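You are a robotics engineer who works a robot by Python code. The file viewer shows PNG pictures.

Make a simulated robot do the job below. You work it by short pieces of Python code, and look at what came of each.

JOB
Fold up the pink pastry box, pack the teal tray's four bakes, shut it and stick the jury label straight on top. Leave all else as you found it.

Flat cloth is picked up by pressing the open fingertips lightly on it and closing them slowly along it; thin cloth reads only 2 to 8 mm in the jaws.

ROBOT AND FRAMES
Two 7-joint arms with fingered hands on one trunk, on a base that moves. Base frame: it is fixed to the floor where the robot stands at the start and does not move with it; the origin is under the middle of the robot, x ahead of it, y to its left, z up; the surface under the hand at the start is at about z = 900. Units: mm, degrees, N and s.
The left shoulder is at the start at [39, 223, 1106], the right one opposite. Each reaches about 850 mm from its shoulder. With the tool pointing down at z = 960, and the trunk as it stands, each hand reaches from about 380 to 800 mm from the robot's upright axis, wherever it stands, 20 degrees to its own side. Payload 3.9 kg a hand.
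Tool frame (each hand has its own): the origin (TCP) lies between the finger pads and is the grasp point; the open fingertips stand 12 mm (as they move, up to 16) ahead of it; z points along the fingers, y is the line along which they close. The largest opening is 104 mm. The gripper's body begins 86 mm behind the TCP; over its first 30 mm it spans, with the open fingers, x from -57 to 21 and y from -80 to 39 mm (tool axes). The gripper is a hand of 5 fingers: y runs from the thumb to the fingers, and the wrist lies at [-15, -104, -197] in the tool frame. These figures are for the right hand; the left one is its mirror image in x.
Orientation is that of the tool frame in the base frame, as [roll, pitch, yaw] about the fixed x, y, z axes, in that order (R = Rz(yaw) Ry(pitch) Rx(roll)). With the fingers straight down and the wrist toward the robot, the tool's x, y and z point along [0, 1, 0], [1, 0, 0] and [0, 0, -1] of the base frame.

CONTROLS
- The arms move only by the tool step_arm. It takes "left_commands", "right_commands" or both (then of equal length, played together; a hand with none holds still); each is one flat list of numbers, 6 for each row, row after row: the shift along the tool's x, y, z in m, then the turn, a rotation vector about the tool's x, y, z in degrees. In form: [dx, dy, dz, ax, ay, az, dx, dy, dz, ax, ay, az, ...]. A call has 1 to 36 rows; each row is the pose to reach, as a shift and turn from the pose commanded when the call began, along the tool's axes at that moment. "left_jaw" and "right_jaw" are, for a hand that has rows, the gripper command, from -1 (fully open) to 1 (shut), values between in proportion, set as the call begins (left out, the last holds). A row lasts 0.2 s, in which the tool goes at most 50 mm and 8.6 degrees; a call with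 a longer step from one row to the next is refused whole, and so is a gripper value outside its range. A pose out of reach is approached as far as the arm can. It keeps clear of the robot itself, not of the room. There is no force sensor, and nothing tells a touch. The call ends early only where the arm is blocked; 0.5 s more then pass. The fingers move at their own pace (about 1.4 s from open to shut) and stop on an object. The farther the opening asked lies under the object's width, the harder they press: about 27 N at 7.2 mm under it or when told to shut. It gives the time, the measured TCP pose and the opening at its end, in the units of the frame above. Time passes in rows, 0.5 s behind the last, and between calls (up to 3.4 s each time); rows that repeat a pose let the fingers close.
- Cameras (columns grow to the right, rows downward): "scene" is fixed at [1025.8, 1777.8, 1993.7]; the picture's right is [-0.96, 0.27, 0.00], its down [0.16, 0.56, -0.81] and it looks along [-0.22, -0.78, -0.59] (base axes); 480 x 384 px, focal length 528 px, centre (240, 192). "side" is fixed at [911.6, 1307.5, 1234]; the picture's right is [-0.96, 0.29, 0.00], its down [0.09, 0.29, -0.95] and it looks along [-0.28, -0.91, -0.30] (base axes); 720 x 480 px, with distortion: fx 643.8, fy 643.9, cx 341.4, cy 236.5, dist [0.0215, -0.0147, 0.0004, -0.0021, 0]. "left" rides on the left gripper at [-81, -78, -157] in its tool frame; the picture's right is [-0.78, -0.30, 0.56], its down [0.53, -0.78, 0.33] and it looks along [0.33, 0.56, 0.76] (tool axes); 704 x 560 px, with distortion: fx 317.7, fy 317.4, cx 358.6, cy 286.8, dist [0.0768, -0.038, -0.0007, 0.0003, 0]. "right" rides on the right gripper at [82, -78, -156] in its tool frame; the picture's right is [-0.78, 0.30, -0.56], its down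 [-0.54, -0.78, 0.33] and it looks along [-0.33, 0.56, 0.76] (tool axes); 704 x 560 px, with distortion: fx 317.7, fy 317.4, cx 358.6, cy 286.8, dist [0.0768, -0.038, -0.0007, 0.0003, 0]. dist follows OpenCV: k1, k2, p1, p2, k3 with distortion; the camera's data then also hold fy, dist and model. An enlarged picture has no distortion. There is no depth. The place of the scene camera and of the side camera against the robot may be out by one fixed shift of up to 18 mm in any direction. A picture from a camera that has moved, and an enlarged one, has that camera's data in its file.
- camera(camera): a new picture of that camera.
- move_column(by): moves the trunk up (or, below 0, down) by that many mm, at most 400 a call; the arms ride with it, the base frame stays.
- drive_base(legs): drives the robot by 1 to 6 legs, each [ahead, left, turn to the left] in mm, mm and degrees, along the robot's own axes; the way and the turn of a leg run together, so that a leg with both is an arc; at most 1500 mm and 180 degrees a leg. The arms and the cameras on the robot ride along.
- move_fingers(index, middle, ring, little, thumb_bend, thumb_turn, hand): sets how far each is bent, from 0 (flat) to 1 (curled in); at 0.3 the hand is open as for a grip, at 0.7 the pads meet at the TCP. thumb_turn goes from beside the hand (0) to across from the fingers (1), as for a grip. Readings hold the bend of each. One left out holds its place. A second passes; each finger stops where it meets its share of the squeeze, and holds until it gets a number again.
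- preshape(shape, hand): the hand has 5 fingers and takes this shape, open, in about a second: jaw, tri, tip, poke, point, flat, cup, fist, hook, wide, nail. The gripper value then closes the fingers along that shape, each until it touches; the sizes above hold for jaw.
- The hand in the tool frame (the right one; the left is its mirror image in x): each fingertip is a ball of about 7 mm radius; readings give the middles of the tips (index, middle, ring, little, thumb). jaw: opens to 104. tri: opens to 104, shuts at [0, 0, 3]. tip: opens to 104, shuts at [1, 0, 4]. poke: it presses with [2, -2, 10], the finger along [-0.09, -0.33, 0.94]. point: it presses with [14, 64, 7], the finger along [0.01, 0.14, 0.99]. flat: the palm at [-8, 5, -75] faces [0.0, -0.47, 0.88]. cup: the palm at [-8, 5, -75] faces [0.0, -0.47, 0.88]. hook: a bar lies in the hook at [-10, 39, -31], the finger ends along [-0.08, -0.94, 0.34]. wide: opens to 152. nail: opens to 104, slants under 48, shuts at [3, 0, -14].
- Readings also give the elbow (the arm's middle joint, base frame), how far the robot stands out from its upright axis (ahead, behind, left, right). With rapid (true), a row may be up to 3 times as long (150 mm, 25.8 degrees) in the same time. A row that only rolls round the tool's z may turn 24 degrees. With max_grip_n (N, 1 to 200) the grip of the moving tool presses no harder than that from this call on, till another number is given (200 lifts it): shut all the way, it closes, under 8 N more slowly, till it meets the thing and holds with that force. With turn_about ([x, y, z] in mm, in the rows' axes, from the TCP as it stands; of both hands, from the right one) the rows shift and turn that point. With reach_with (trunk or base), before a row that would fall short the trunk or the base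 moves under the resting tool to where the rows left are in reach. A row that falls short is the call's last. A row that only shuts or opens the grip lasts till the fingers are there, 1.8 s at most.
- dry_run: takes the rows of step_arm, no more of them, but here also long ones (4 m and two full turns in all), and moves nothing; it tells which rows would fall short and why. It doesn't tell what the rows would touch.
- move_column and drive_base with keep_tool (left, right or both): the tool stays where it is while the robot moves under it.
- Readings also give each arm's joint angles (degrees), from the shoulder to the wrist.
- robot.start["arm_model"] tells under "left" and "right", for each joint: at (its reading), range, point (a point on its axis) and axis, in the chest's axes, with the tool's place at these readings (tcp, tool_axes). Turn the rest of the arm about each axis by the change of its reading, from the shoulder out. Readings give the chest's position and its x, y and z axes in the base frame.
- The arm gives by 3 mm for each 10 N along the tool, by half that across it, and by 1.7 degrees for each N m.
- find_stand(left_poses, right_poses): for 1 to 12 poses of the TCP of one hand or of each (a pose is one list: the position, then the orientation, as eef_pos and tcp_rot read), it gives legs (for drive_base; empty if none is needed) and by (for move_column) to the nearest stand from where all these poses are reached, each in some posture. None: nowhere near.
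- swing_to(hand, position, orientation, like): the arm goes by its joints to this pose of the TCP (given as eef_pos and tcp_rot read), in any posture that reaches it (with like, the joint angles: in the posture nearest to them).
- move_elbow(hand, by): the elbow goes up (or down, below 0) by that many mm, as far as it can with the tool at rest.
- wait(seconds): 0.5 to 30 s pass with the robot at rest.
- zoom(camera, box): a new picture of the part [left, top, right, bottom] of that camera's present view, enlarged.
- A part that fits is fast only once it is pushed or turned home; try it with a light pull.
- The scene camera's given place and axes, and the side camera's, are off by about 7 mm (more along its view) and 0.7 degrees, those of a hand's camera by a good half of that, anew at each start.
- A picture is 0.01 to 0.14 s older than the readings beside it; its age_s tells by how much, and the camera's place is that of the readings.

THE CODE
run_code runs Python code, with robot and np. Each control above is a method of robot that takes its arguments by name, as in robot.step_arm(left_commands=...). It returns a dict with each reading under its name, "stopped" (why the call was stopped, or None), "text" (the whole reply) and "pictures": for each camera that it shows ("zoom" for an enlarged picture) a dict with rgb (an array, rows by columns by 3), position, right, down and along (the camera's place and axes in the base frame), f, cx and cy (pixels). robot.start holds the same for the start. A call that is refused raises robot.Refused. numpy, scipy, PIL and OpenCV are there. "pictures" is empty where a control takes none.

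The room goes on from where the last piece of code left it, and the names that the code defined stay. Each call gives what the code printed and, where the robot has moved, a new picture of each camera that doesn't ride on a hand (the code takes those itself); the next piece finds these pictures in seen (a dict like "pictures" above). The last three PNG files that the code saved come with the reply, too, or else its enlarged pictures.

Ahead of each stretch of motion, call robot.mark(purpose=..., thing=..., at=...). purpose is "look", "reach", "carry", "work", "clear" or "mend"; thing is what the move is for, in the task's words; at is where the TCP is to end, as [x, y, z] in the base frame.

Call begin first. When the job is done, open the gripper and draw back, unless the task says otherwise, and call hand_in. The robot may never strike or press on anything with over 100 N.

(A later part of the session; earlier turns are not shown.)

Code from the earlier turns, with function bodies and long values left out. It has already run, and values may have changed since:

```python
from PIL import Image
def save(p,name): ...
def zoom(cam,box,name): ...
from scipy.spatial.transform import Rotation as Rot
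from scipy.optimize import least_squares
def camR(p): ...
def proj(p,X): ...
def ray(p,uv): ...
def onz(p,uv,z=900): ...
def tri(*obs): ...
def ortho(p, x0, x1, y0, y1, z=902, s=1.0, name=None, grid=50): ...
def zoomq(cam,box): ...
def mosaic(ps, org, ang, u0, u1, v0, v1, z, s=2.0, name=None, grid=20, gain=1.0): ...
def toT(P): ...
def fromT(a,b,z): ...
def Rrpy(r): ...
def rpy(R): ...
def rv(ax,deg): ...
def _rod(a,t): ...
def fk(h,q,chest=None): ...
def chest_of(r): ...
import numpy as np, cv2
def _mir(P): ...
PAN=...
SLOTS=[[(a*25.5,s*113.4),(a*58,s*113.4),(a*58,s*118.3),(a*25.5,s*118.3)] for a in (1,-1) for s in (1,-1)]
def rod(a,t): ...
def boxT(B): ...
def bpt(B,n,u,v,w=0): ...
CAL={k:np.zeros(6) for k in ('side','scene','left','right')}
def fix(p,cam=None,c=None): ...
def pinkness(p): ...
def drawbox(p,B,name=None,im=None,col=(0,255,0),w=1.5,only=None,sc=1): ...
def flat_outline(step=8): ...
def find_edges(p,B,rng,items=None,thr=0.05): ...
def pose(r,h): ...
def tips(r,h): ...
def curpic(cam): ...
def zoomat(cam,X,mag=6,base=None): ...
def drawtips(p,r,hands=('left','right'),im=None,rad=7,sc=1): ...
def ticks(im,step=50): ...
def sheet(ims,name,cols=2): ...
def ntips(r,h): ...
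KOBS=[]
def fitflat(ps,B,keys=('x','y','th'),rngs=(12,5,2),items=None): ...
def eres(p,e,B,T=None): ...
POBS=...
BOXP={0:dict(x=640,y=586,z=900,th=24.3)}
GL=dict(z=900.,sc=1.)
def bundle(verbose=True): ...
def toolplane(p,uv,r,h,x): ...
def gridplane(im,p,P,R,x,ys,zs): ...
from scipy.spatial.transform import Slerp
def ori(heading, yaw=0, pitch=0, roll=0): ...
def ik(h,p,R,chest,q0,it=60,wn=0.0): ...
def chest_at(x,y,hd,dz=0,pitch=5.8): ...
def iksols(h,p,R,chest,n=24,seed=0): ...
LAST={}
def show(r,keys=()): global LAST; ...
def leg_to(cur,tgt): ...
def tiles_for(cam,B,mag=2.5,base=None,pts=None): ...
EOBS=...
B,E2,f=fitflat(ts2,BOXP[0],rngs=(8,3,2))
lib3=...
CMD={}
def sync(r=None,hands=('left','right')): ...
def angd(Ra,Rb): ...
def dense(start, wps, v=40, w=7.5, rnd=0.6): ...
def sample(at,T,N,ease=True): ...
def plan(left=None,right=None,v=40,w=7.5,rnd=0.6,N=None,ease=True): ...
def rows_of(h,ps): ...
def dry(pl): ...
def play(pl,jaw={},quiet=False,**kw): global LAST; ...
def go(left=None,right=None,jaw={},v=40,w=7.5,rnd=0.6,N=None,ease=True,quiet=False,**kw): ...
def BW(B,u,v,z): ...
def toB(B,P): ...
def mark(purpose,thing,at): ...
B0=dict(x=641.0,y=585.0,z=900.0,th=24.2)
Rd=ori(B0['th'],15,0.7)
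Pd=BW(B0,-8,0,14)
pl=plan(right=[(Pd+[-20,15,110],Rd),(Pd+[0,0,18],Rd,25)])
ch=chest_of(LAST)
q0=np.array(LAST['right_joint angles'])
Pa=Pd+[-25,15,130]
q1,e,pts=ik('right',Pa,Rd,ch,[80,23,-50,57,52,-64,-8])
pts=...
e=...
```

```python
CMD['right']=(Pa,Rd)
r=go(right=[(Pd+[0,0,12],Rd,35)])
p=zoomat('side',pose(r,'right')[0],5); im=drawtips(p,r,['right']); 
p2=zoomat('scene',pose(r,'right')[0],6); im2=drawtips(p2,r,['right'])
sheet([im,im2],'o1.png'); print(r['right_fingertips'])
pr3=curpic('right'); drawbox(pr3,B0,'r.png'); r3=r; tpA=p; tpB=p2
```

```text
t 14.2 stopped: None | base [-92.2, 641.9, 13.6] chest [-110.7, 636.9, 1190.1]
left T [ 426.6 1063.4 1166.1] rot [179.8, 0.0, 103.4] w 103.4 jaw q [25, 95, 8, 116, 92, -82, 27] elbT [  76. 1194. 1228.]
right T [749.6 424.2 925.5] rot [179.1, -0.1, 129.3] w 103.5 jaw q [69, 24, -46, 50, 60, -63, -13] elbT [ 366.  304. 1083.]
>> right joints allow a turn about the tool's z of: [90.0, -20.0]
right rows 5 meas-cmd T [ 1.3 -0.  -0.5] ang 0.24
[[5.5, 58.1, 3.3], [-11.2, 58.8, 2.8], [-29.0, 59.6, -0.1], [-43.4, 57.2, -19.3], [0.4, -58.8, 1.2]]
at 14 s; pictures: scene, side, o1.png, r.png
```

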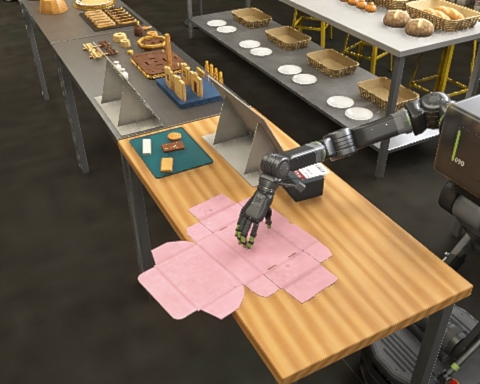

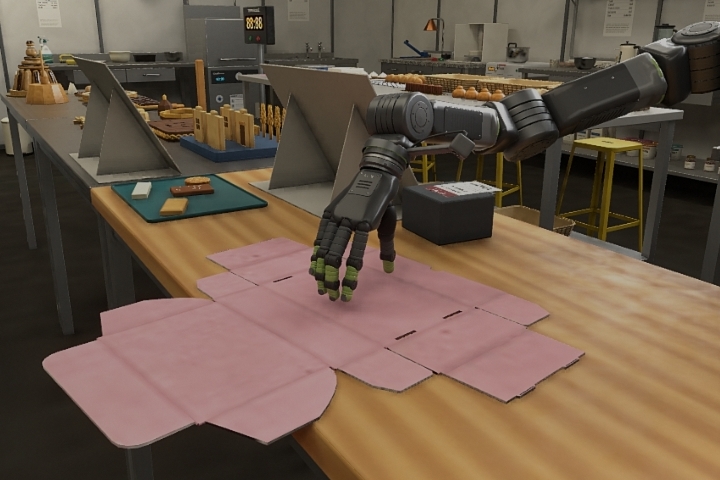

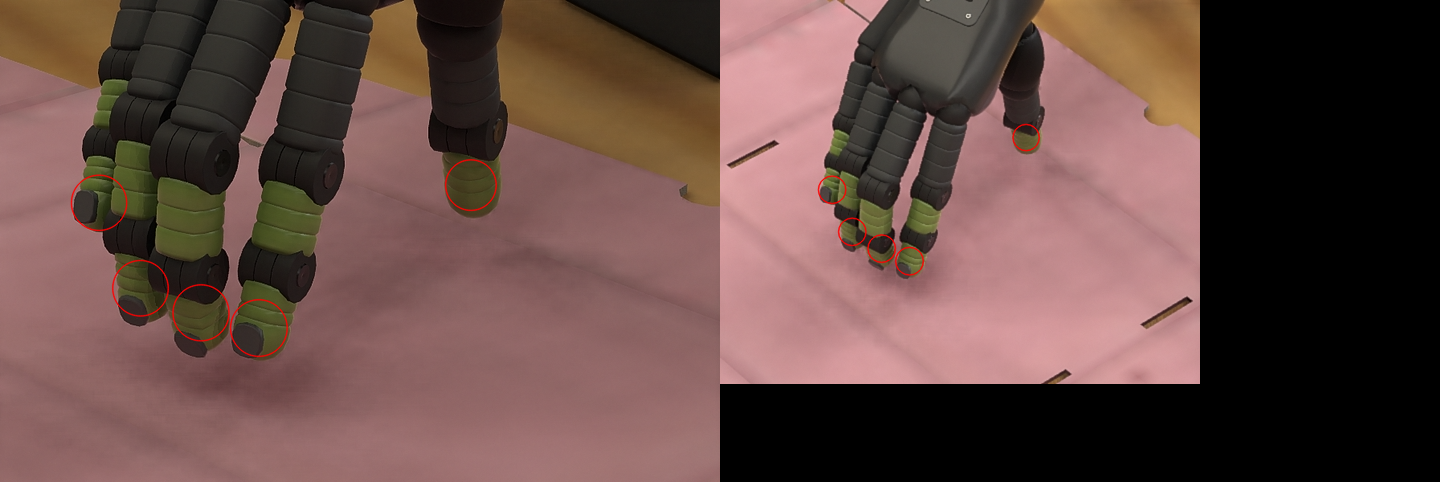

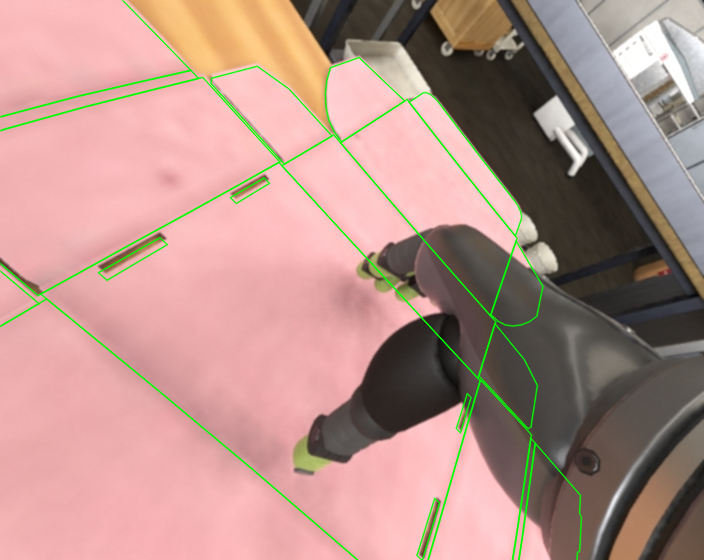

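```python
for p,cam,i,uv in [(tpA,'side',4,(472,189)),(tpA,'side',0,(262,330)),(tpB,'scene',4,(306,139)),(tpB,'scene',0,(190,261))]:
    KOBS.append((p,cam,np.array(uv,float),ntips(r3,'right')[i],0.8))
ts=tiles_for('right',BOXP[0]); B,E,f=fitflat(ts,BOXP[0],rngs=(8,3,2)); print({k:round(float(v),2) for k,v in B.items()},len(f),np.median(np.abs(f)))
EOBS+=[(p,'right',0,e) for p,e in E if e]+[(p,'right',0,e) for p,e in E2 if e]
def vid(p,c): 
    return (c,)+tuple(np.round(p.get('raw',p)['position'],1)) if c in ('left','right') else None
def bundle(verbose=True):
    cams=['side','scene','left','right']; pn=sorted({o[3] for o in POBS}); bn=sorted(BOXP)
    views=sorted({vid(o[0],o[1]) for o in EOBS+POBS}-{None})
    P0=[tri(*[(fix(o[0],o[1]),o[2]) for o in POBS if o[3]==n])[0] for n in pn]
    x0=np.concatenate([np.concatenate([CAL[c] for c in cams]),[GL['z'],GL['sc']]]+[[BOXP[b][k] for k in ('x','y','th')] for b in bn]+P0+[np.zeros(6*len(views))])
    def unpack(x):
        C={c:x[6*i:6*i+6] for i,c in enumerate(cams)}; z,sc=x[24:26]
        BB={b:dict(BOXP[b],x=x[26+3*i],y=x[27+3*i],th=x[28+3*i],z=z,sc=sc) for i,b in enumerate(bn)}
        o=26+3*len(bn); o2=o+3*len(pn); V={v:x[o2+6*i:o2+6*i+6] for i,v in enumerate(views)}; V[None]=np.zeros(6)
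        return C,z,sc,BB,{n:x[o+3*i:o+3*i+3] for i,n in enumerate(pn)},V
    def res(x,parts=False):
        C,z,sc,BB,PP,V=unpack(x); r=[]; TT={b:boxT(BB[b]) for b in BB}
        for c in cams:
            r.append(C[c][:3]/(0.6 if c in('side','scene') else 0.4)); r.append(C[c][3:]/(14 if c in('side','scene') else 4))
        for v in views: r.append(V[v][:3]/0.12); r.append(V[v][3:]/0.8)
        r.append([(z-900)/3,(sc-1)/0.02])
        r1=[];r2=[];r3=[]
        for p,c,uv,X,s in KOBS:
            q=fix(p,c,C[c]); r1.append((proj(q,X)-uv)*((X-q['position'])@q['along'])/q['f']/s)
        for p,c,uv,n in POBS:
            q=fix(p,c,C[c]+V[vid(p,c)]); X=PP[n]; r2.append((proj(q,X)-uv)*((X-q['position'])@q['along'])/q['f']/(0.5 if n[0]=='c' else 1.5))
        for p,c,b,e in EOBS: r3.append(eres(fix(p,c,C[c]+V[vid(p,c)]),e,BB[b],TT[b])/1.0)
        if parts: return r1,r2,r3
        r3=np.concatenate(r3); r3=np.sign(r3)*np.sqrt(2*(np.sqrt(1+(r3/0.5)**2)-1))*0.5
        return np.concatenate(r+r1+r2+[r3])
    s=least_squares(res,x0,x_scale='jac',max_nfev=15)
    C,z,sc,BB,PP,V=unpack(s.x); CAL.update({c:C[c].copy() for c in cams}); GL.update(z=z,sc=sc); BOXP.update(BB)
    sd=np.sqrt(np.diag(np.linalg.pinv(s.jac.T@s.jac)))
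    if verbose:
        for c in cams: print(c,np.round(CAL[c],2).tolist())
        print('z',z,'+-',sd[24],'sc',sc,'+-',sd[25],'xy sd',sd[26:28]); print({b:{k:round(float(v),3) for k,v in BB[b].items()} for b in BB})
        r1,r2,r3=res(s.x,True); print(np.array(r1).T); print(np.median(np.abs(np.concatenate(r3))))
        for v in views: print(v[0],np.round(V[v],2).tolist())
    return PP
PP=bundle()
```

```text
{'x': 642.1, 'y': 587.45, 'z': 899.61, 'th': 23.97, 'sc': 1.0} 78 0.3829943445973828
side [-0.03, -0.45, -0.04, 11.46, 3.45, -11.79]
scene [-0.26, 0.26, 0.01, 7.16, 4.21, 0.26]
left [0.06, 0.01, -0.08, -0.62, -4.37, -0.41]
right [-0.12, 0.33, -0.13, 6.94, -2.81, -0.38]
z 899.8033417148275 +- 0.3847688360081926 sc 1.0046189521770266 +- 0.0010696121138407306 xy sd [0.3 0.5]
{0: {'x': 641.087, 'y': 584.954, 'z': 899.803, 'th': 24.209, 'sc': 1.005}}
[[ 0.4  0.5 -0.  -0.2 -0.9  0.8  0.5 -0.   0.  -0.3 -0.5 -0.3 -0.1 -0.6 -0.4  0.3 -0.1 -0.5 -1.1 -0.1 -0.5]
 [ 0.  -0.2 -0.4  0.3 -0.4 -0.   1.   0.7  0.6 -0.6 -0.6 -0.5  0.7  0.9  0.4  0.2  0.7 -0.7 -0.2 -0.9  0.5]]
0.2226544318669753
left [0.09, -0.08, 0.02, 0.73, 0.45, -0.12]
left [-0.0, -0.01, -0.02, 0.31, 0.36, -0.11]
right [-0.05, -0.0, -0.18, 0.6, -1.24, 0.78]
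right [-0.07, 0.01, 0.11, 0.56, -1.18, -0.22]
right [-0.06, -0.03, 0.08, -0.15, 0.39, -0.09]
at 14 s; pictures: 116_zoom.png, 117_zoom.png, 118_zoom.png
```

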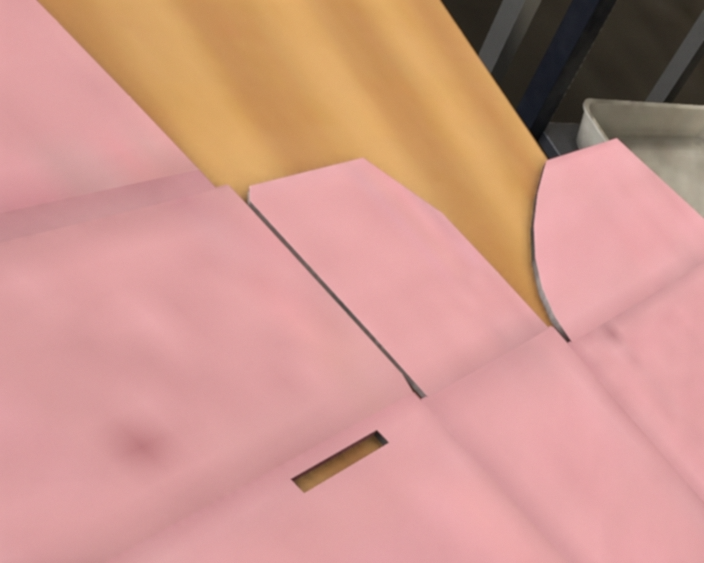

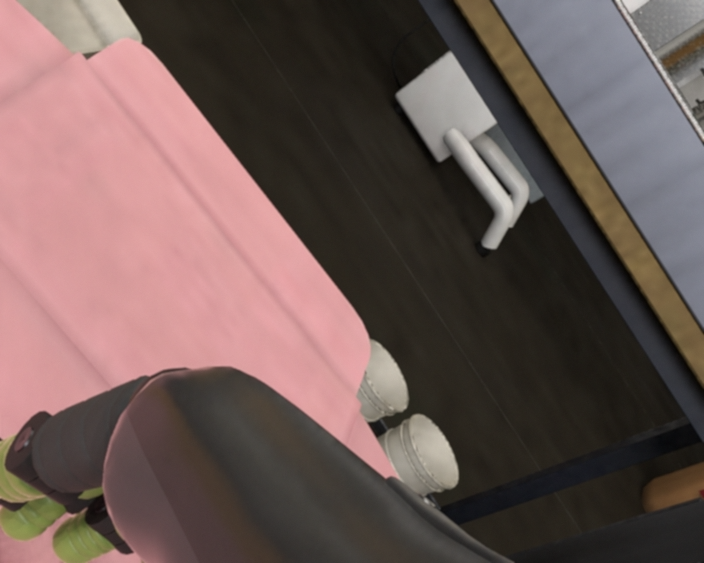

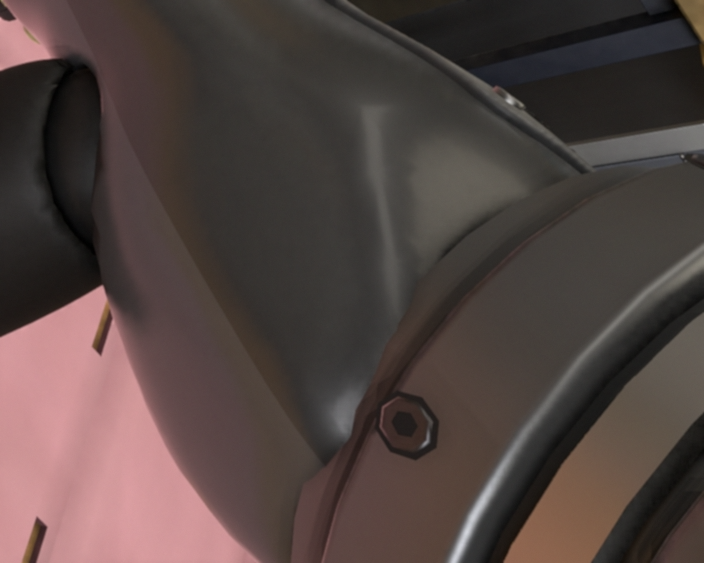

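```python
k=1.0046
for n in list(PAN):
    par,hp,ax,poly=PAN[n]; PAN[n]=(par,None if hp is None else (hp[0]*k,hp[1]*k),ax,[(u*k,v*k) for u,v in poly])
SLOTS=[[(u*k,v*k) for u,v in s] for s in SLOTS]; OUT=flat_outline()
EOBS=[(p,c,b,[(n,x*k,uv,nn) for n,x,uv,nn in e]) for p,c,b,e in EOBS]; GL['sc']=1.0; BOXP[0]['sc']=1.0
ZT=899.9
mark('reach','pink pastry box blank',Pd)
r=go(right=[(Pd+[0,0,-4],Rd,10)],quiet=True); print(r['right_fingertips'],r['right_eef_pos'])
c1=fromT(600,665,0); B1=dict(x=c1[0],y=c1[1],z=900.,th=13.3)
cm=fromT(700,560,0); Bm=dict(x=cm[0],y=cm[1],z=900.,th=18.5)
wps=[(BW(b,-8,0,10),ori(b['th'],15,0.7),30) for b in (Bm,B1)]
mark('carry','pink pastry box blank',wps[-1][0])
pl=plan(right=wps,left=[(fromT(420,870,1020),ori(13.3,-20,10))],rnd=2)
dry(pl)
```

```text
right rows 3 meas-cmd T [1.  1.  4.1] ang 0.52
[[5.5, 58.1, 3.3], [-11.2, 58.8, 2.8], [-29.0, 59.6, -0.1], [-43.4, 57.2, -19.3], [-0.3, -59.7, 1.8]] [634.5, 582.9, 914.1]
DRY left hand would fall short: row 12 (row 12: joint 4 at its end (1 is at the shoulder); short by 7.0 mm and 1.0 degrees; the last pose is in reach with the trunk moved by 50.0 mm; with reach_with the robot looks for a place from which the rows are in reach)
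left fingertips at the last pose, as now bent (base frame): [[271.0, 928.0, 1029.0], [274.0, 944.0, 1028.0], [276.0, 961.0, 1032.0], [272.0, 977.0, 1050.0], [157.0, 947.0, 1009.0]]
right fingertips at the last pose, as now bent (base frame): [[475.0, 814.0, 908.0], [484.0, 799.0, 907.0], [493.0, 785.0, 911.0], [498.0, 770.0, 930.0], [374.0, 753.0, 907.0]]
at 15 s; pictures: scene, side
```

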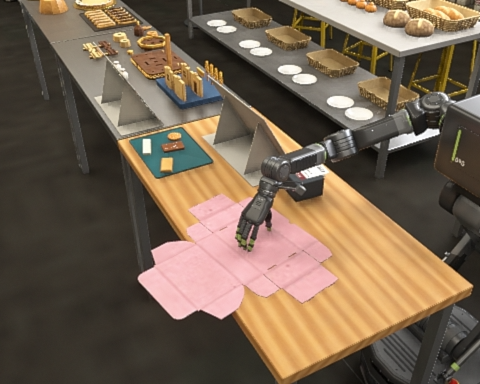

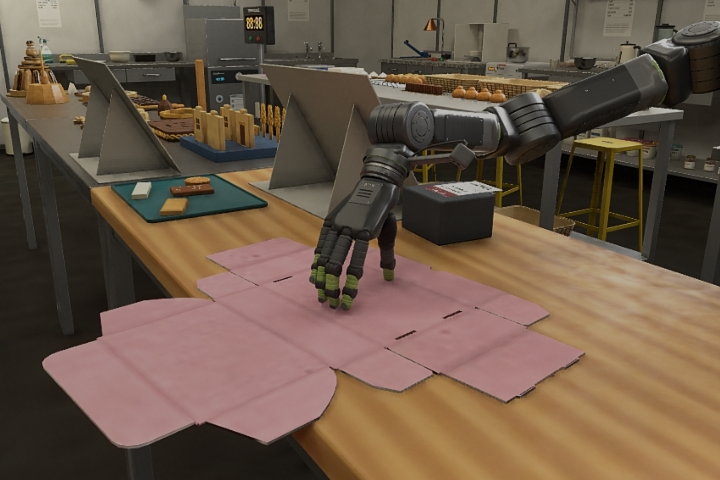

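```python
pl=plan(right=wps,left=[(fromT(480,900,1030),ori(13.3,-25,10))],rnd=2)
d=dry(pl)
if 'short' not in d['text']:
    r=play(pl)
def locate(B,keys=('x','y','th'),rngs=(14,5,2),cams=('side','scene'),items=None):
    ts=[]
    for c in cams: ts+=tiles_for(c,B,mag=3 if c=='side' else 4)
    B,E,f=fitflat(ts,B,keys,rngs,items); print({k:round(float(v),2) for k,v in B.items()},'T',toT([B['x'],B['y'],0]),len(f),round(np.median(np.abs(f)),2)); return B,E
B1,E=locate(B1)
drawbox(curpic('scene'),B1,'o1.png',sc=2);
```

```text
DRY every row is in reach
left fingertips at the last pose, as now bent (base frame): [[321.0, 966.0, 1039.0], [326.0, 982.0, 1038.0], [329.0, 999.0, 1042.0], [326.0, 1014.0, 1060.0], [209.0, 995.0, 1019.0]]
right fingertips at the last pose, as now bent (base frame): [[475.0, 814.0, 908.0], [484.0, 799.0, 907.0], [493.0, 785.0, 911.0], [498.0, 770.0, 930.0], [374.0, 753.0, 907.0]]
t 18.7 stopped: None | base [-92.2, 641.9, 13.6] chest [-111.0, 636.2, 1190.6]
left T [ 479.9  898.2 1030.3] rot [169.9, 0.1, 78.3] w 103.5 jaw q [-26, 114, 21, 130, 68, -30, 46] elbT [ 151. 1167. 1304.]
right T [594.2 667.1 913.3] rot [178.6, 0.1, 118.1] w 98.0 jaw q [57, 12, -58, 92, 26, -84, 44] elbT [ 347.  373. 1013.]
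>> left joints allow a turn about the tool's z of: [0.0, -130.0]
>> right joints allow a turn about the tool's z of: [110.0, -120.0]
left rows 12 meas-cmd T [-0.1 -1.8  0.3] ang 0.14
right rows 12 meas-cmd T [2.2 2.2 3.3] ang 0.73
{'x': -640.86, 'y': 2107.46, 'z': 900.0, 'th': 35.51} T [-150.4 2197.6    0. ] 4 0.02
at 19 s; pictures: scene, side, o1.png
```

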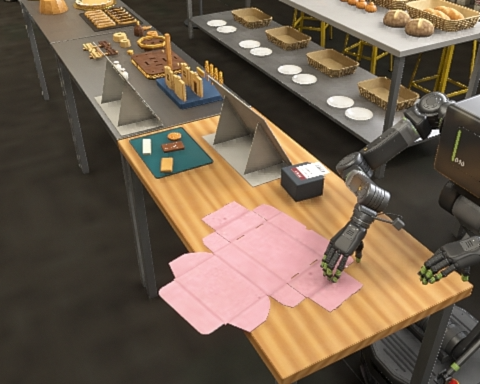

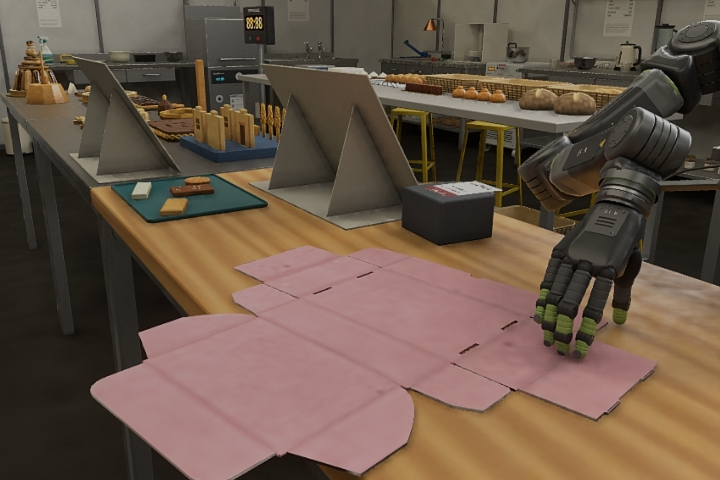

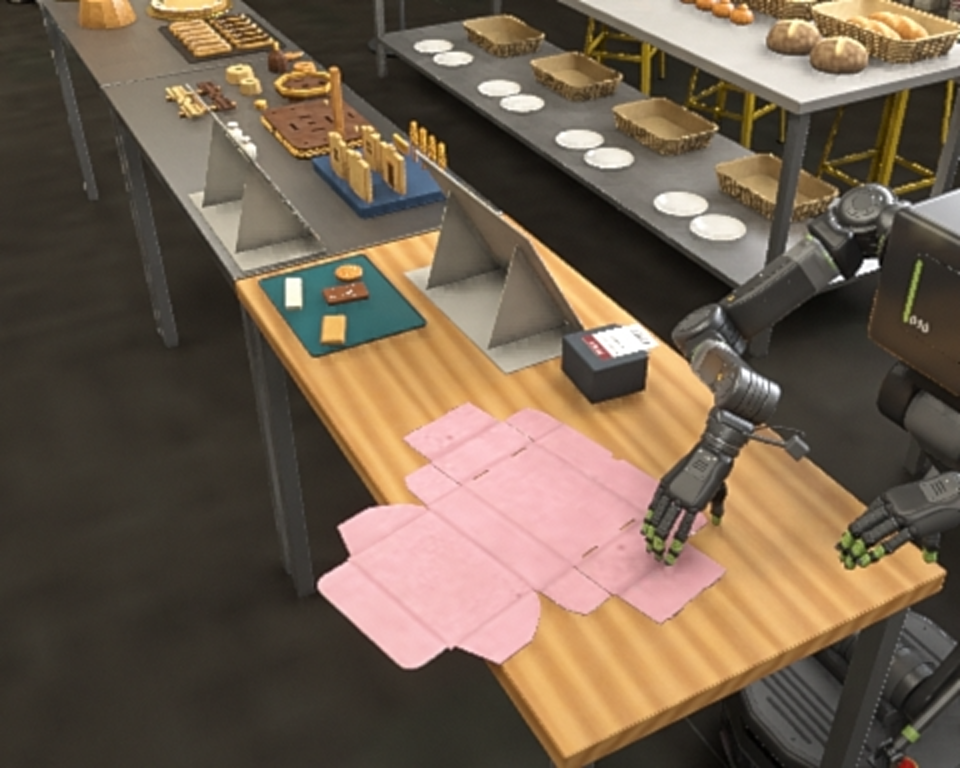

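```python
psd=curpic('side')
a=onz(psd,(469,349),903); b=onz(psd,(509,325),903); c=onz(psd,(322,291),903); d=onz(psd,(366,273),903)
ctr=(a+b+c+d)/4; th=np.degrees(np.arctan2(*( (a+b-c-d)[1::-1])))-90
B1=dict(x=ctr[0],y=ctr[1],z=900.,th=th); B1,E=locate(B1,rngs=(6,3,2))
print(toB(B1,tips(LAST,'right')),LAST['right_fingertips'],LAST['right_bend'])
save(zoomat('side',BW(B1,220,140,0),4),'z1.png'); save(zoomat('side',BW(B1,150,-140,0),5),'z2.png'); save(zoomat('side',pose(LAST,'right')[0],5),'z3.png')
```

```text
{'x': 595.34, 'y': 637.56, 'z': 900.0, 'th': 27.43} T [723.5 487.3   0. ] 455 0.29
[[ -22.3  212.6   11.4]
 [ -20.   196.5   10.9]
 [ -20.5  178.1   14.9]
 [ -23.2  163.7   34.1]
 [-140.2  205.7   10.6]] [[5.5, 58.1, 3.3], [-10.6, 60.2, 3.9], [-29.0, 59.6, -0.1], [-43.4, 57.2, -19.3], [0.0, -59.9, 1.2]] [0.3, 0.3, 0.3, 0.3, 0.34, 0.97]
at 19 s; pictures: z1.png, z2.png, z3.png
```

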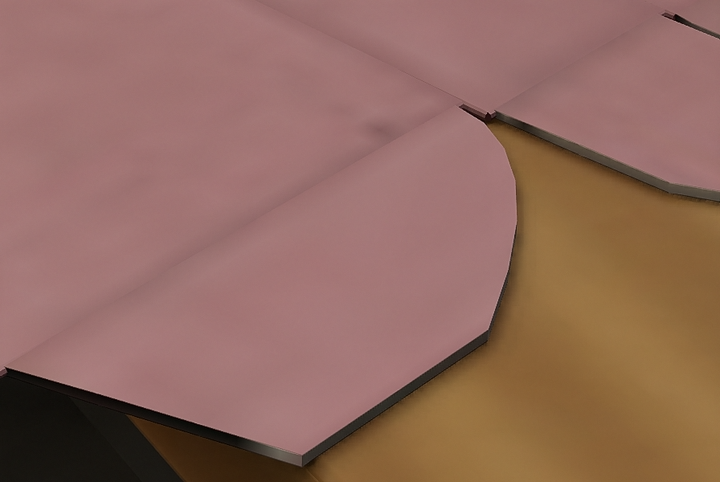

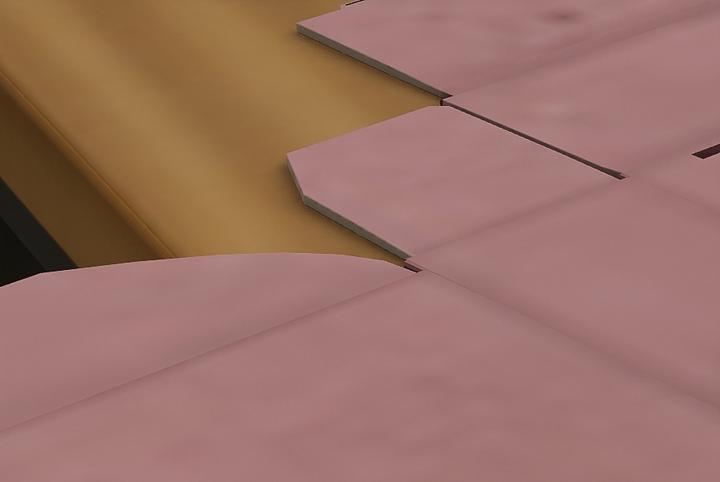

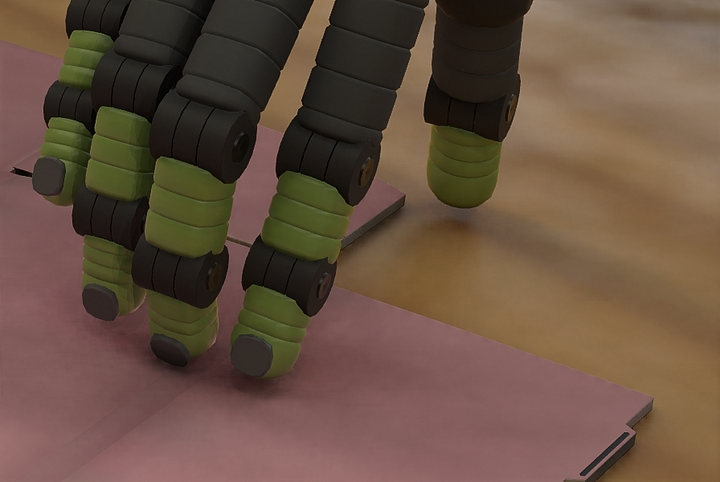

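```python
Rd=ori(B1['th'],10,0); Pd=BW(B1,0,0,0)
mark('mend','pink pastry box blank',Pd)
p0,R0=CMD['right']
r=go(right=[(p0+[0,0,22],R0,30),(Pd+[0,0,30],Rd)],quiet=True)
r=robot.preshape(shape='wide',hand='right'); show(r,['right_fingertips','right_bend'])
print(toB(B1,tips(r,'right')))
p=zoomat('side',pose(r,'right')[0]+[0,0,20],3.5); Image.fromarray(drawtips(p,r,['right'])).save('z1.png')
```

```text
right rows 8 meas-cmd T [-0.   0.1 -0.3] ang 0.11
t 21.8 stopped: None | base [-92.2, 641.9, 13.6] chest [-110.0, 637.1, 1189.7]
left T [ 480.4  897.8 1030.1] rot [169.9, 0.1, 78.3] w 103.5 jaw q [-26, 114, 21, 130, 68, -30, 46] elbT [ 150. 1166. 1304.]
right T [725.3 489.1 929. ] rot [-180.0, 0.1, 127.4] w 149.4 wide q [65, 22, -46, 62, 51, -67, 2] elbT [ 363.  313. 1064.]
right_fingertips [[5.9, 80.5, -13.4], [-12.0, 81.7, -11.0], [-28.3, 78.7, -12.1], [-44.9, 72.8, -31.9], [0.5, -81.8, -12.7]]
right_bend [0.15, 0.17, 0.16, 0.07, 0.0, 1.0]
[[ 80.5  21.   42.4]
 [ 84.7   3.6  40. ]
 [ 84.6 -13.   41.1]
 [ 81.7 -30.3  61. ]
 [-78.5 -12.4  41.7]]
at 22 s; pictures: scene, side, z1.png
```

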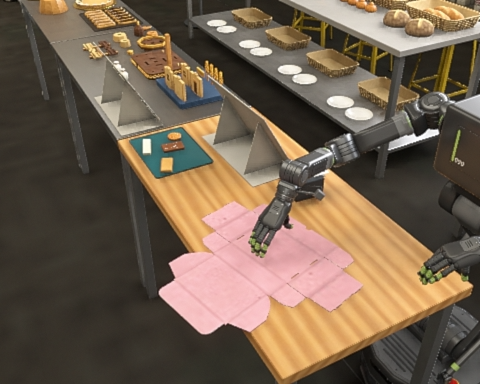

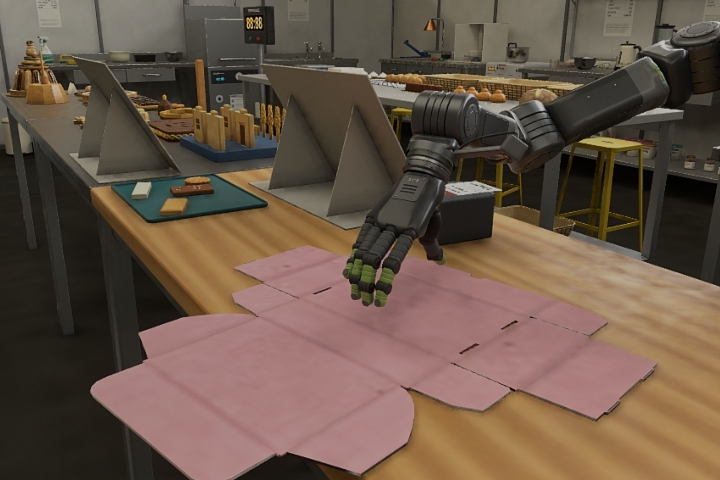

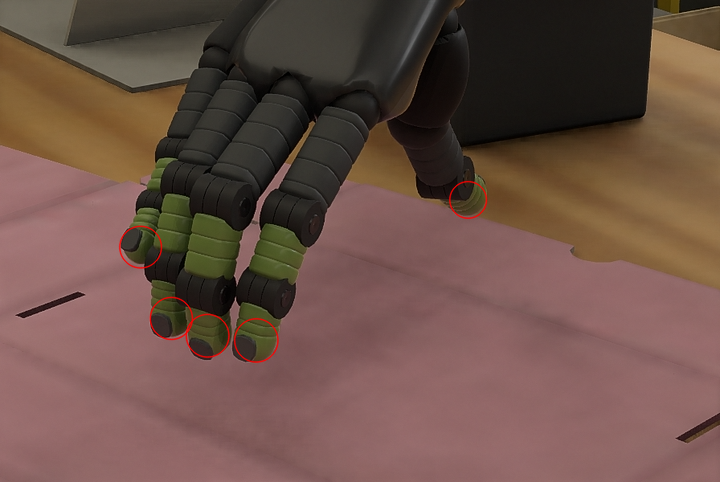

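```python
r=robot.move_elbow(hand='right',by=80); show(r)
Pp=BW(B1,0,0,-4.0)
r=go(right=[(Pp+[0,0,6],Rd,30),(Pp,Rd,8)],quiet=True)
c1=fromT(600,665,0); B2=dict(x=c1[0],y=c1[1],z=900.,th=13.3)
cm=fromT(680,580,0); Bm=dict(x=cm[0],y=cm[1],z=900.,th=20)
wps=[(BW(b,0,0,-4),ori(b['th'],10,0),25) for b in (Bm,B2)]
mark('carry','pink pastry box blank',wps[-1][0])
r=go(right=wps,rnd=2)
print(r['right_fingertips'],r['right_bend'])
```

```text
t 23.2 stopped: None | base [-92.2, 641.9, 13.6] chest [-109.9, 635.3, 1189.3]
left T [ 480.4  897.8 1030. ] rot [169.9, 0.1, 78.3] w 103.5 jaw q [-25, 114, 21, 130, 68, -30, 45] elbT [ 149. 1168. 1301.]
right T [725.4 488.9 929.3] rot [-180.0, 0.2, 127.4] w 151.5 wide q [83, 29, -85, 62, 76, -51, 12] elbT [ 369.  281. 1146.]
right rows 3 meas-cmd T [ 0.1 -0.4  0.7] ang 0.15
t 27.4 stopped: None | base [-92.2, 641.9, 13.6] chest [-109.3, 636.2, 1190.3]
left T [ 479.6  898.5 1030.6] rot [169.9, 0.1, 78.3] w 103.5 jaw q [-26, 114, 21, 130, 68, -30, 46] elbT [ 152. 1167. 1304.]
right T [601.3 665.8 895.6] rot [179.6, -0.1, 113.1] w 151.9 wide q [79, 17, -91, 88, 43, -70, 70] elbT [ 392.  354. 1121.]
>> right joints allow a turn about the tool's z of: [100.0, -110.0]
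right rows 11 meas-cmd T [ 1.3  0.8 -0.4] ang 0.46
[[5.8, 81.3, -13.9], [-10.8, 84.2, -14.0], [-27.8, 83.0, -17.0], [-45.6, 76.9, -38.2], [-0.2, -83.8, -14.5]] [0.14, 0.15, 0.13, 0.0, 0.0, 1.0]
at 27 s; pictures: scene, side
```

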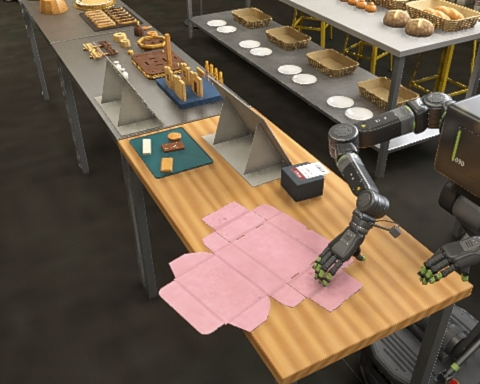

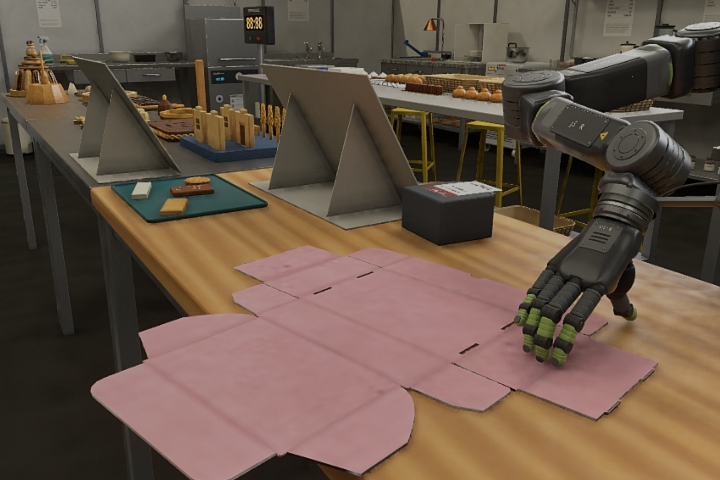

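```python
Rd=ori(B1['th'],40,0); Pd=BW(B1,8,-30,0)
mark('mend','pink pastry box blank',Pd+[0,0,14])
p0,R0=CMD['right']
r=go(right=[(p0+[0,0,45],R0,40)],quiet=True)
r=robot.preshape(shape='tip',hand='right'); LAST=r
pl=plan(right=[(Pd+[0,0,30],Rd)]); dry(pl)
r=play(pl,jaw={'right':-0.45}); print(r['right_fingertips'],r['right_bend'])
print(toB(B1,tips(r,'right')))
p=zoomat('side',pose(r,'right')[0]+[0,0,25],3.5); Image.fromarray(drawtips(p,r,['right'])).save('z1.png')
```

```text
right rows 2 meas-cmd T [-2.   0.3 -2.1] ang 0.14
DRY every row is in reach
right fingertips at the last pose, as now bent (base frame): [[638.0, 667.0, 927.0], [623.0, 608.0, 974.0], [637.0, 599.0, 980.0], [647.0, 593.0, 985.0], [593.0, 559.0, 928.0]]
t 31.1 stopped: None | base [-92.2, 641.9, 13.6] chest [-108.4, 636.3, 1188.4]
left T [ 479.9  898.6 1030.5] rot [169.9, 0.1, 78.3] w 103.5 jaw q [-25, 114, 21, 130, 68, -30, 45] elbT [ 150. 1165. 1303.]
right T [737.1 460.4 929.7] rot [180.0, -0.3, 157.4] w 72.8 tip q [81, 21, -72, 32, 101, -63, -50] elbT [ 387.  326. 1140.]
>> right joints allow a turn about the tool's z of: [120.0, 0.0]
right rows 8 meas-cmd T [-1.7  0.2 -0.3] ang 0.3
[[0.1, 45.0, 4.2], [-9.7, -3.1, -47.2], [-25.1, -7.0, -54.8], [-35.7, -8.2, -62.2], [-0.5, -46.0, 2.7]] [0.41, 0.93, 0.95, 0.96, 0.42, 0.99]
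[[ 40.8  -0.4  25.5]
 [ 10.4 -39.   76.8]
 [ 17.4 -53.4  84.4]
 [ 23.3 -62.3  91.7]
 [-28.5 -59.3  27. ]]
at 31 s; pictures: scene, side, z1.png
```

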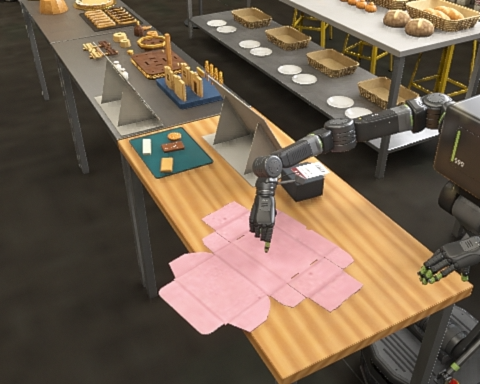

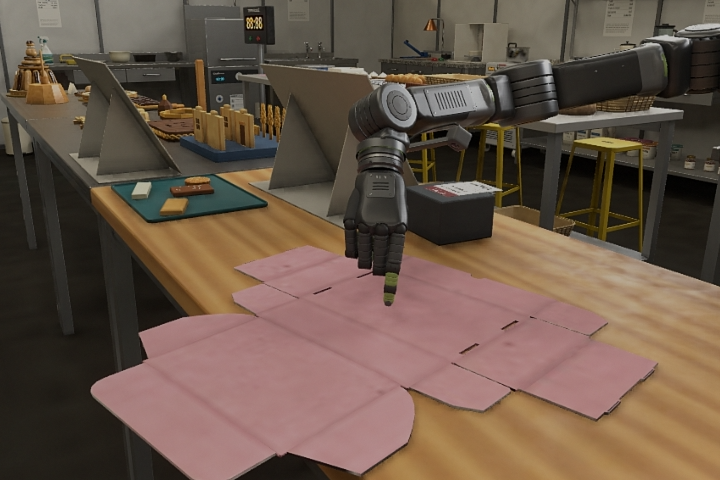

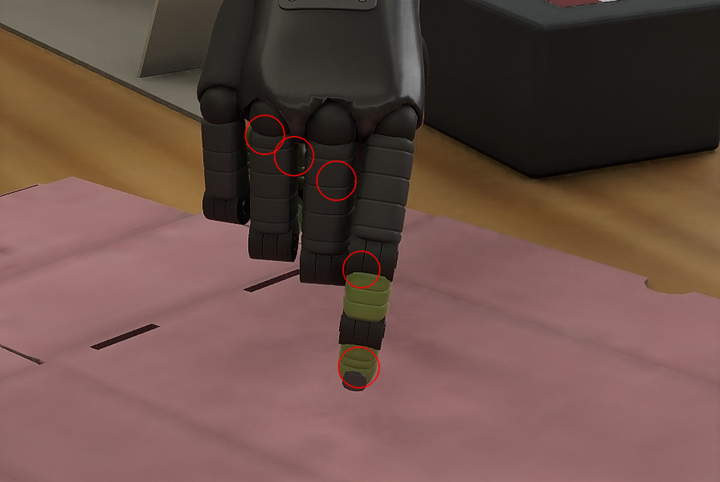

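```python
def toolview(p,r,h,x,y0,y1,z0,z1,s=6,grid=10):
    P,R=pose(r,h); ys=np.arange(y1,y0,-1/s); zs=np.arange(z0,z1,1/s); Z,Y=np.meshgrid(zs,ys,indexing='ij')
    uv=proj(p,np.stack([np.full_like(Z,x),Y,Z],-1)@R.T+P).astype(np.float32)
    im=np.ascontiguousarray(cv2.remap(np.asarray(p['rgb']).astype(np.uint8),uv[...,0]-.5,uv[...,1]-.5,cv2.INTER_CUBIC)); ov=im.copy()
    for y in np.arange(np.ceil(y0/grid)*grid,y1,grid): c=int((y1-y)*s); cv2.line(ov,(c,0),(c,im.shape[0]),(0,255,255),1); cv2.putText(ov,str(int(y)),(c,12),0,0.4,(255,255,255),1)
    for z in np.arange(np.ceil(z0/grid)*grid,z1,grid): c=int((z-z0)*s); cv2.line(ov,(0,c),(im.shape[1],c),(0,255,255),1); cv2.putText(ov,str(int(z)),(2,c),0,0.4,(255,255,255),1)
    return cv2.addWeighted(im,0.6,ov,0.4,0)
tt=tips(r,'right'); pa=zoomat('right',tt[0]+[0,0,15],4); pb=zoomat('right',tt[4]+[0,0,10],4)
sheet([drawtips(pa,r,['right']),drawtips(pb,r,['right'])],'z1.png')
sheet([toolview(pa,r,'right',8,15,75,-60,15),toolview(pb,r,'right',8,-75,-15,-60,15)],'z2.png')
```

```text
at 31 s; pictures: z1.png, z2.png
```

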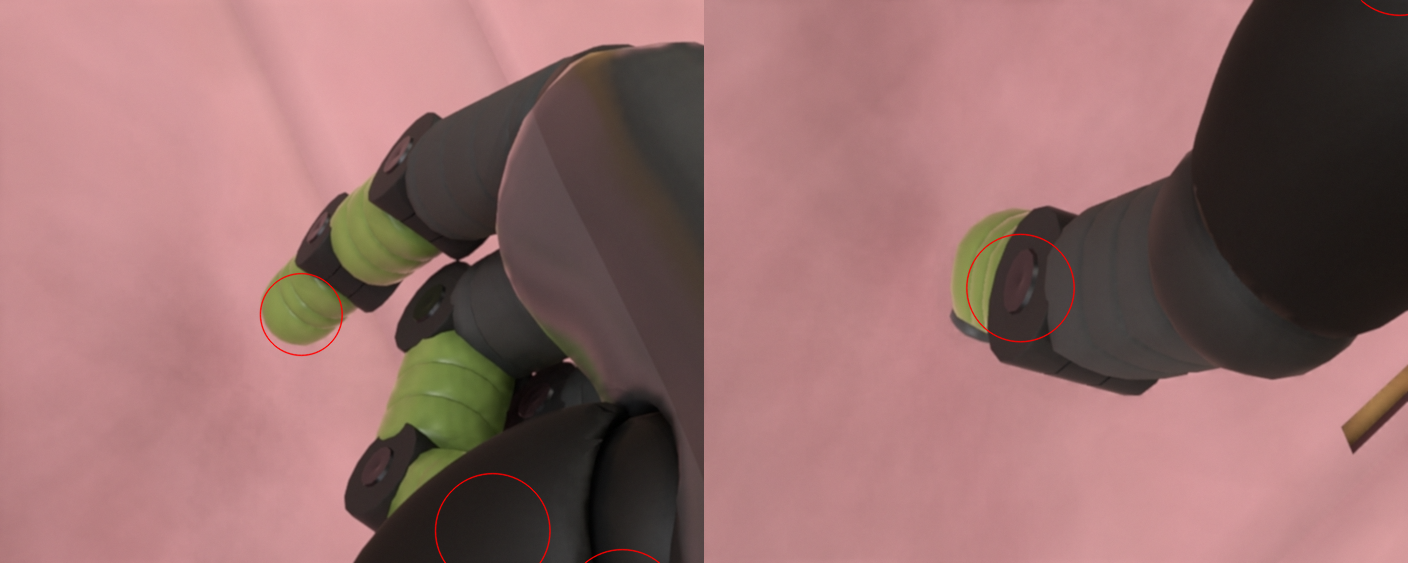

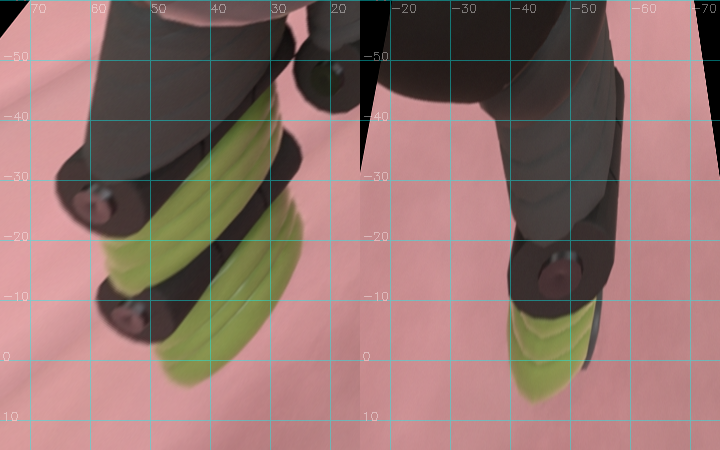

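```python
def holdpose(b,dz=9): return (BW(b,15,-28,dz),ori(b['th'],35,0.5))
P,R=holdpose(B1)
r=go(right=[(P+[0,0,9],R,6),(P,R,6)],jaw={'right':-1},quiet=True); print(r['right_fingertips'],toB(B1,tips(r,'right'))[[0,4]])
def bl(b0,b1,s): return {k:b0[k]+(b1[k]-b0[k])*s for k in ('x','y','z','th')}
mark('carry','pink pastry box blank',holdpose(B2)[0])
Bm=bl(B1,B2,0.25)
r=go(right=[holdpose(Bm)+(20,)],quiet=True); print(r['right_fingertips'],toB(Bm,tips(r,'right'))[[0,4]])
psd=curpic('side'); drawbox(psd,Bm,'o1.png',sc=1.5);
```

```text
right rows 6 meas-cmd T [ 0.8 -1.   1.7] ang 0.2
[[0.1, 56.0, 2.6], [-9.7, -3.1, -47.2], [-25.1, -7.0, -54.8], [-35.7, -8.2, -62.2], [-0.2, -61.0, 0.7]] [[ 61.5   2.9   8.5]
 [-34.4 -64.2   9.6]]
right rows 5 meas-cmd T [ 1.6 -1.1  2.2] ang 0.37
[[0.6, 58.6, 2.4], [-9.7, -3.1, -47.2], [-25.1, -7.0, -54.8], [-35.7, -8.2, -62.2], [0.0, -59.4, 0.6]] [[ 63.9   4.9   9. ]
 [-32.2 -63.6  10.4]]
at 35 s; pictures: scene, side, o1.png
```

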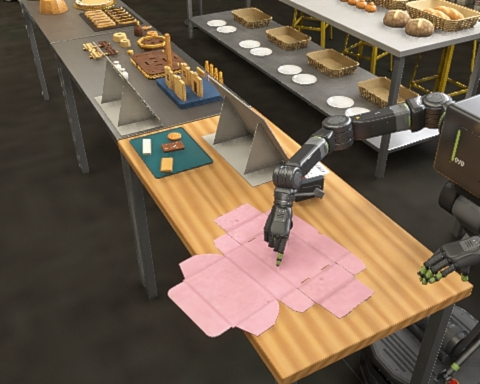

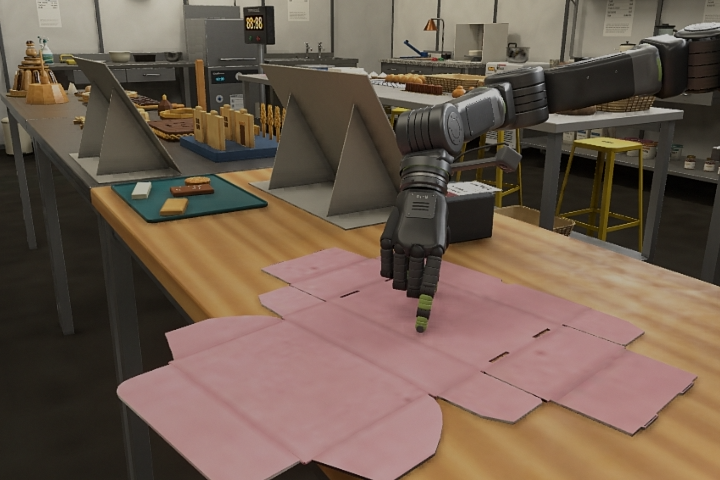

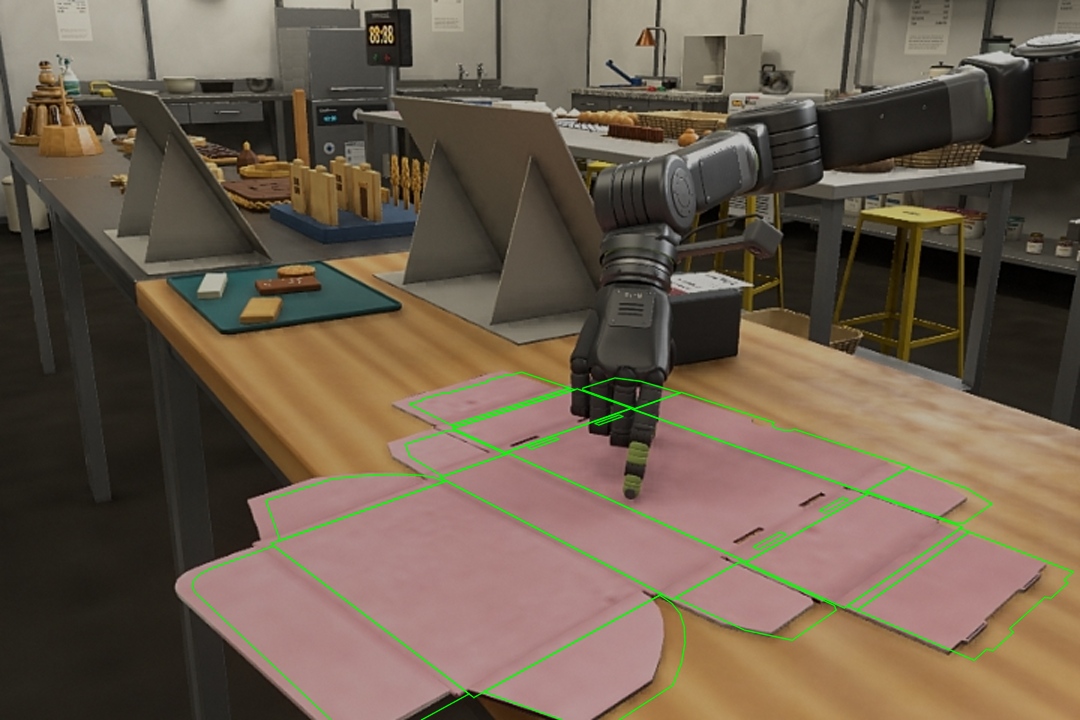

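```python
def quickpose(uvs,cam='side'):
    p=curpic(cam); a,b,c,d=[onz(p,uv,903) for uv in uvs]; ctr=(a+b+c+d)/4
    return dict(x=ctr[0],y=ctr[1],z=900.,th=np.degrees(np.arctan2(*((a+b-c-d)[1::-1])))-90)
Bc,E=locate(dict(Bm,x=Bm['x']+11,y=Bm['y']-9),rngs=(14,6,3,2))
def rel(B,P,R): return toB(B,P),rv([0,0,1],-B['th'])@R
def absb(B,pr): return BW(B,*pr[0]),rv([0,0,1],B['th'])@pr[1]
hp=rel(Bc,*CMD['right']); print(hp[0]); hp[0][2]=7.0
r=go(right=[absb(Bc,hp)+(5,),absb(bl(Bc,B2,0.5),hp)+(22,),absb(B2,hp)+(22,)],rnd=0.5); print(r['right_fingertips'])
drawbox(curpic('scene'),B2,'o1.png',sc=2.5);
```

```text
{'x': 567.69, 'y': 663.01, 'z': 900.0, 'th': 24.86} T [702.3 518.3   0. ] 443 0.25
[  7.8 -13.1   9. ]
t 43.1 stopped: None | base [-92.2, 641.9, 13.6] chest [-111.0, 635.2, 1190.3]
left T [ 479.2  898.2 1030.3] rot [169.9, 0.1, 78.3] w 103.5 jaw q [-26, 114, 21, 130, 68, -30, 46] elbT [ 150. 1165. 1306.]
right T [611.4 651.3 912.1] rot [179.0, 0.4, 137.0] w 83.8 tip q [81, 23, -90, 87, 58, -54, 39] elbT [ 384.  314. 1134.]
>> right joints allow a turn about the tool's z of: [130.0, -90.0]
right rows 11 meas-cmd T [ 3.5 -0.6  5.1] ang 0.72
[[0.1, 48.2, 3.6], [-9.7, -3.1, -47.2], [-25.1, -7.0, -54.8], [-35.7, -8.2, -62.2], [1.5, -56.0, 1.2]]
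at 43 s; pictures: scene, side, o1.png
```

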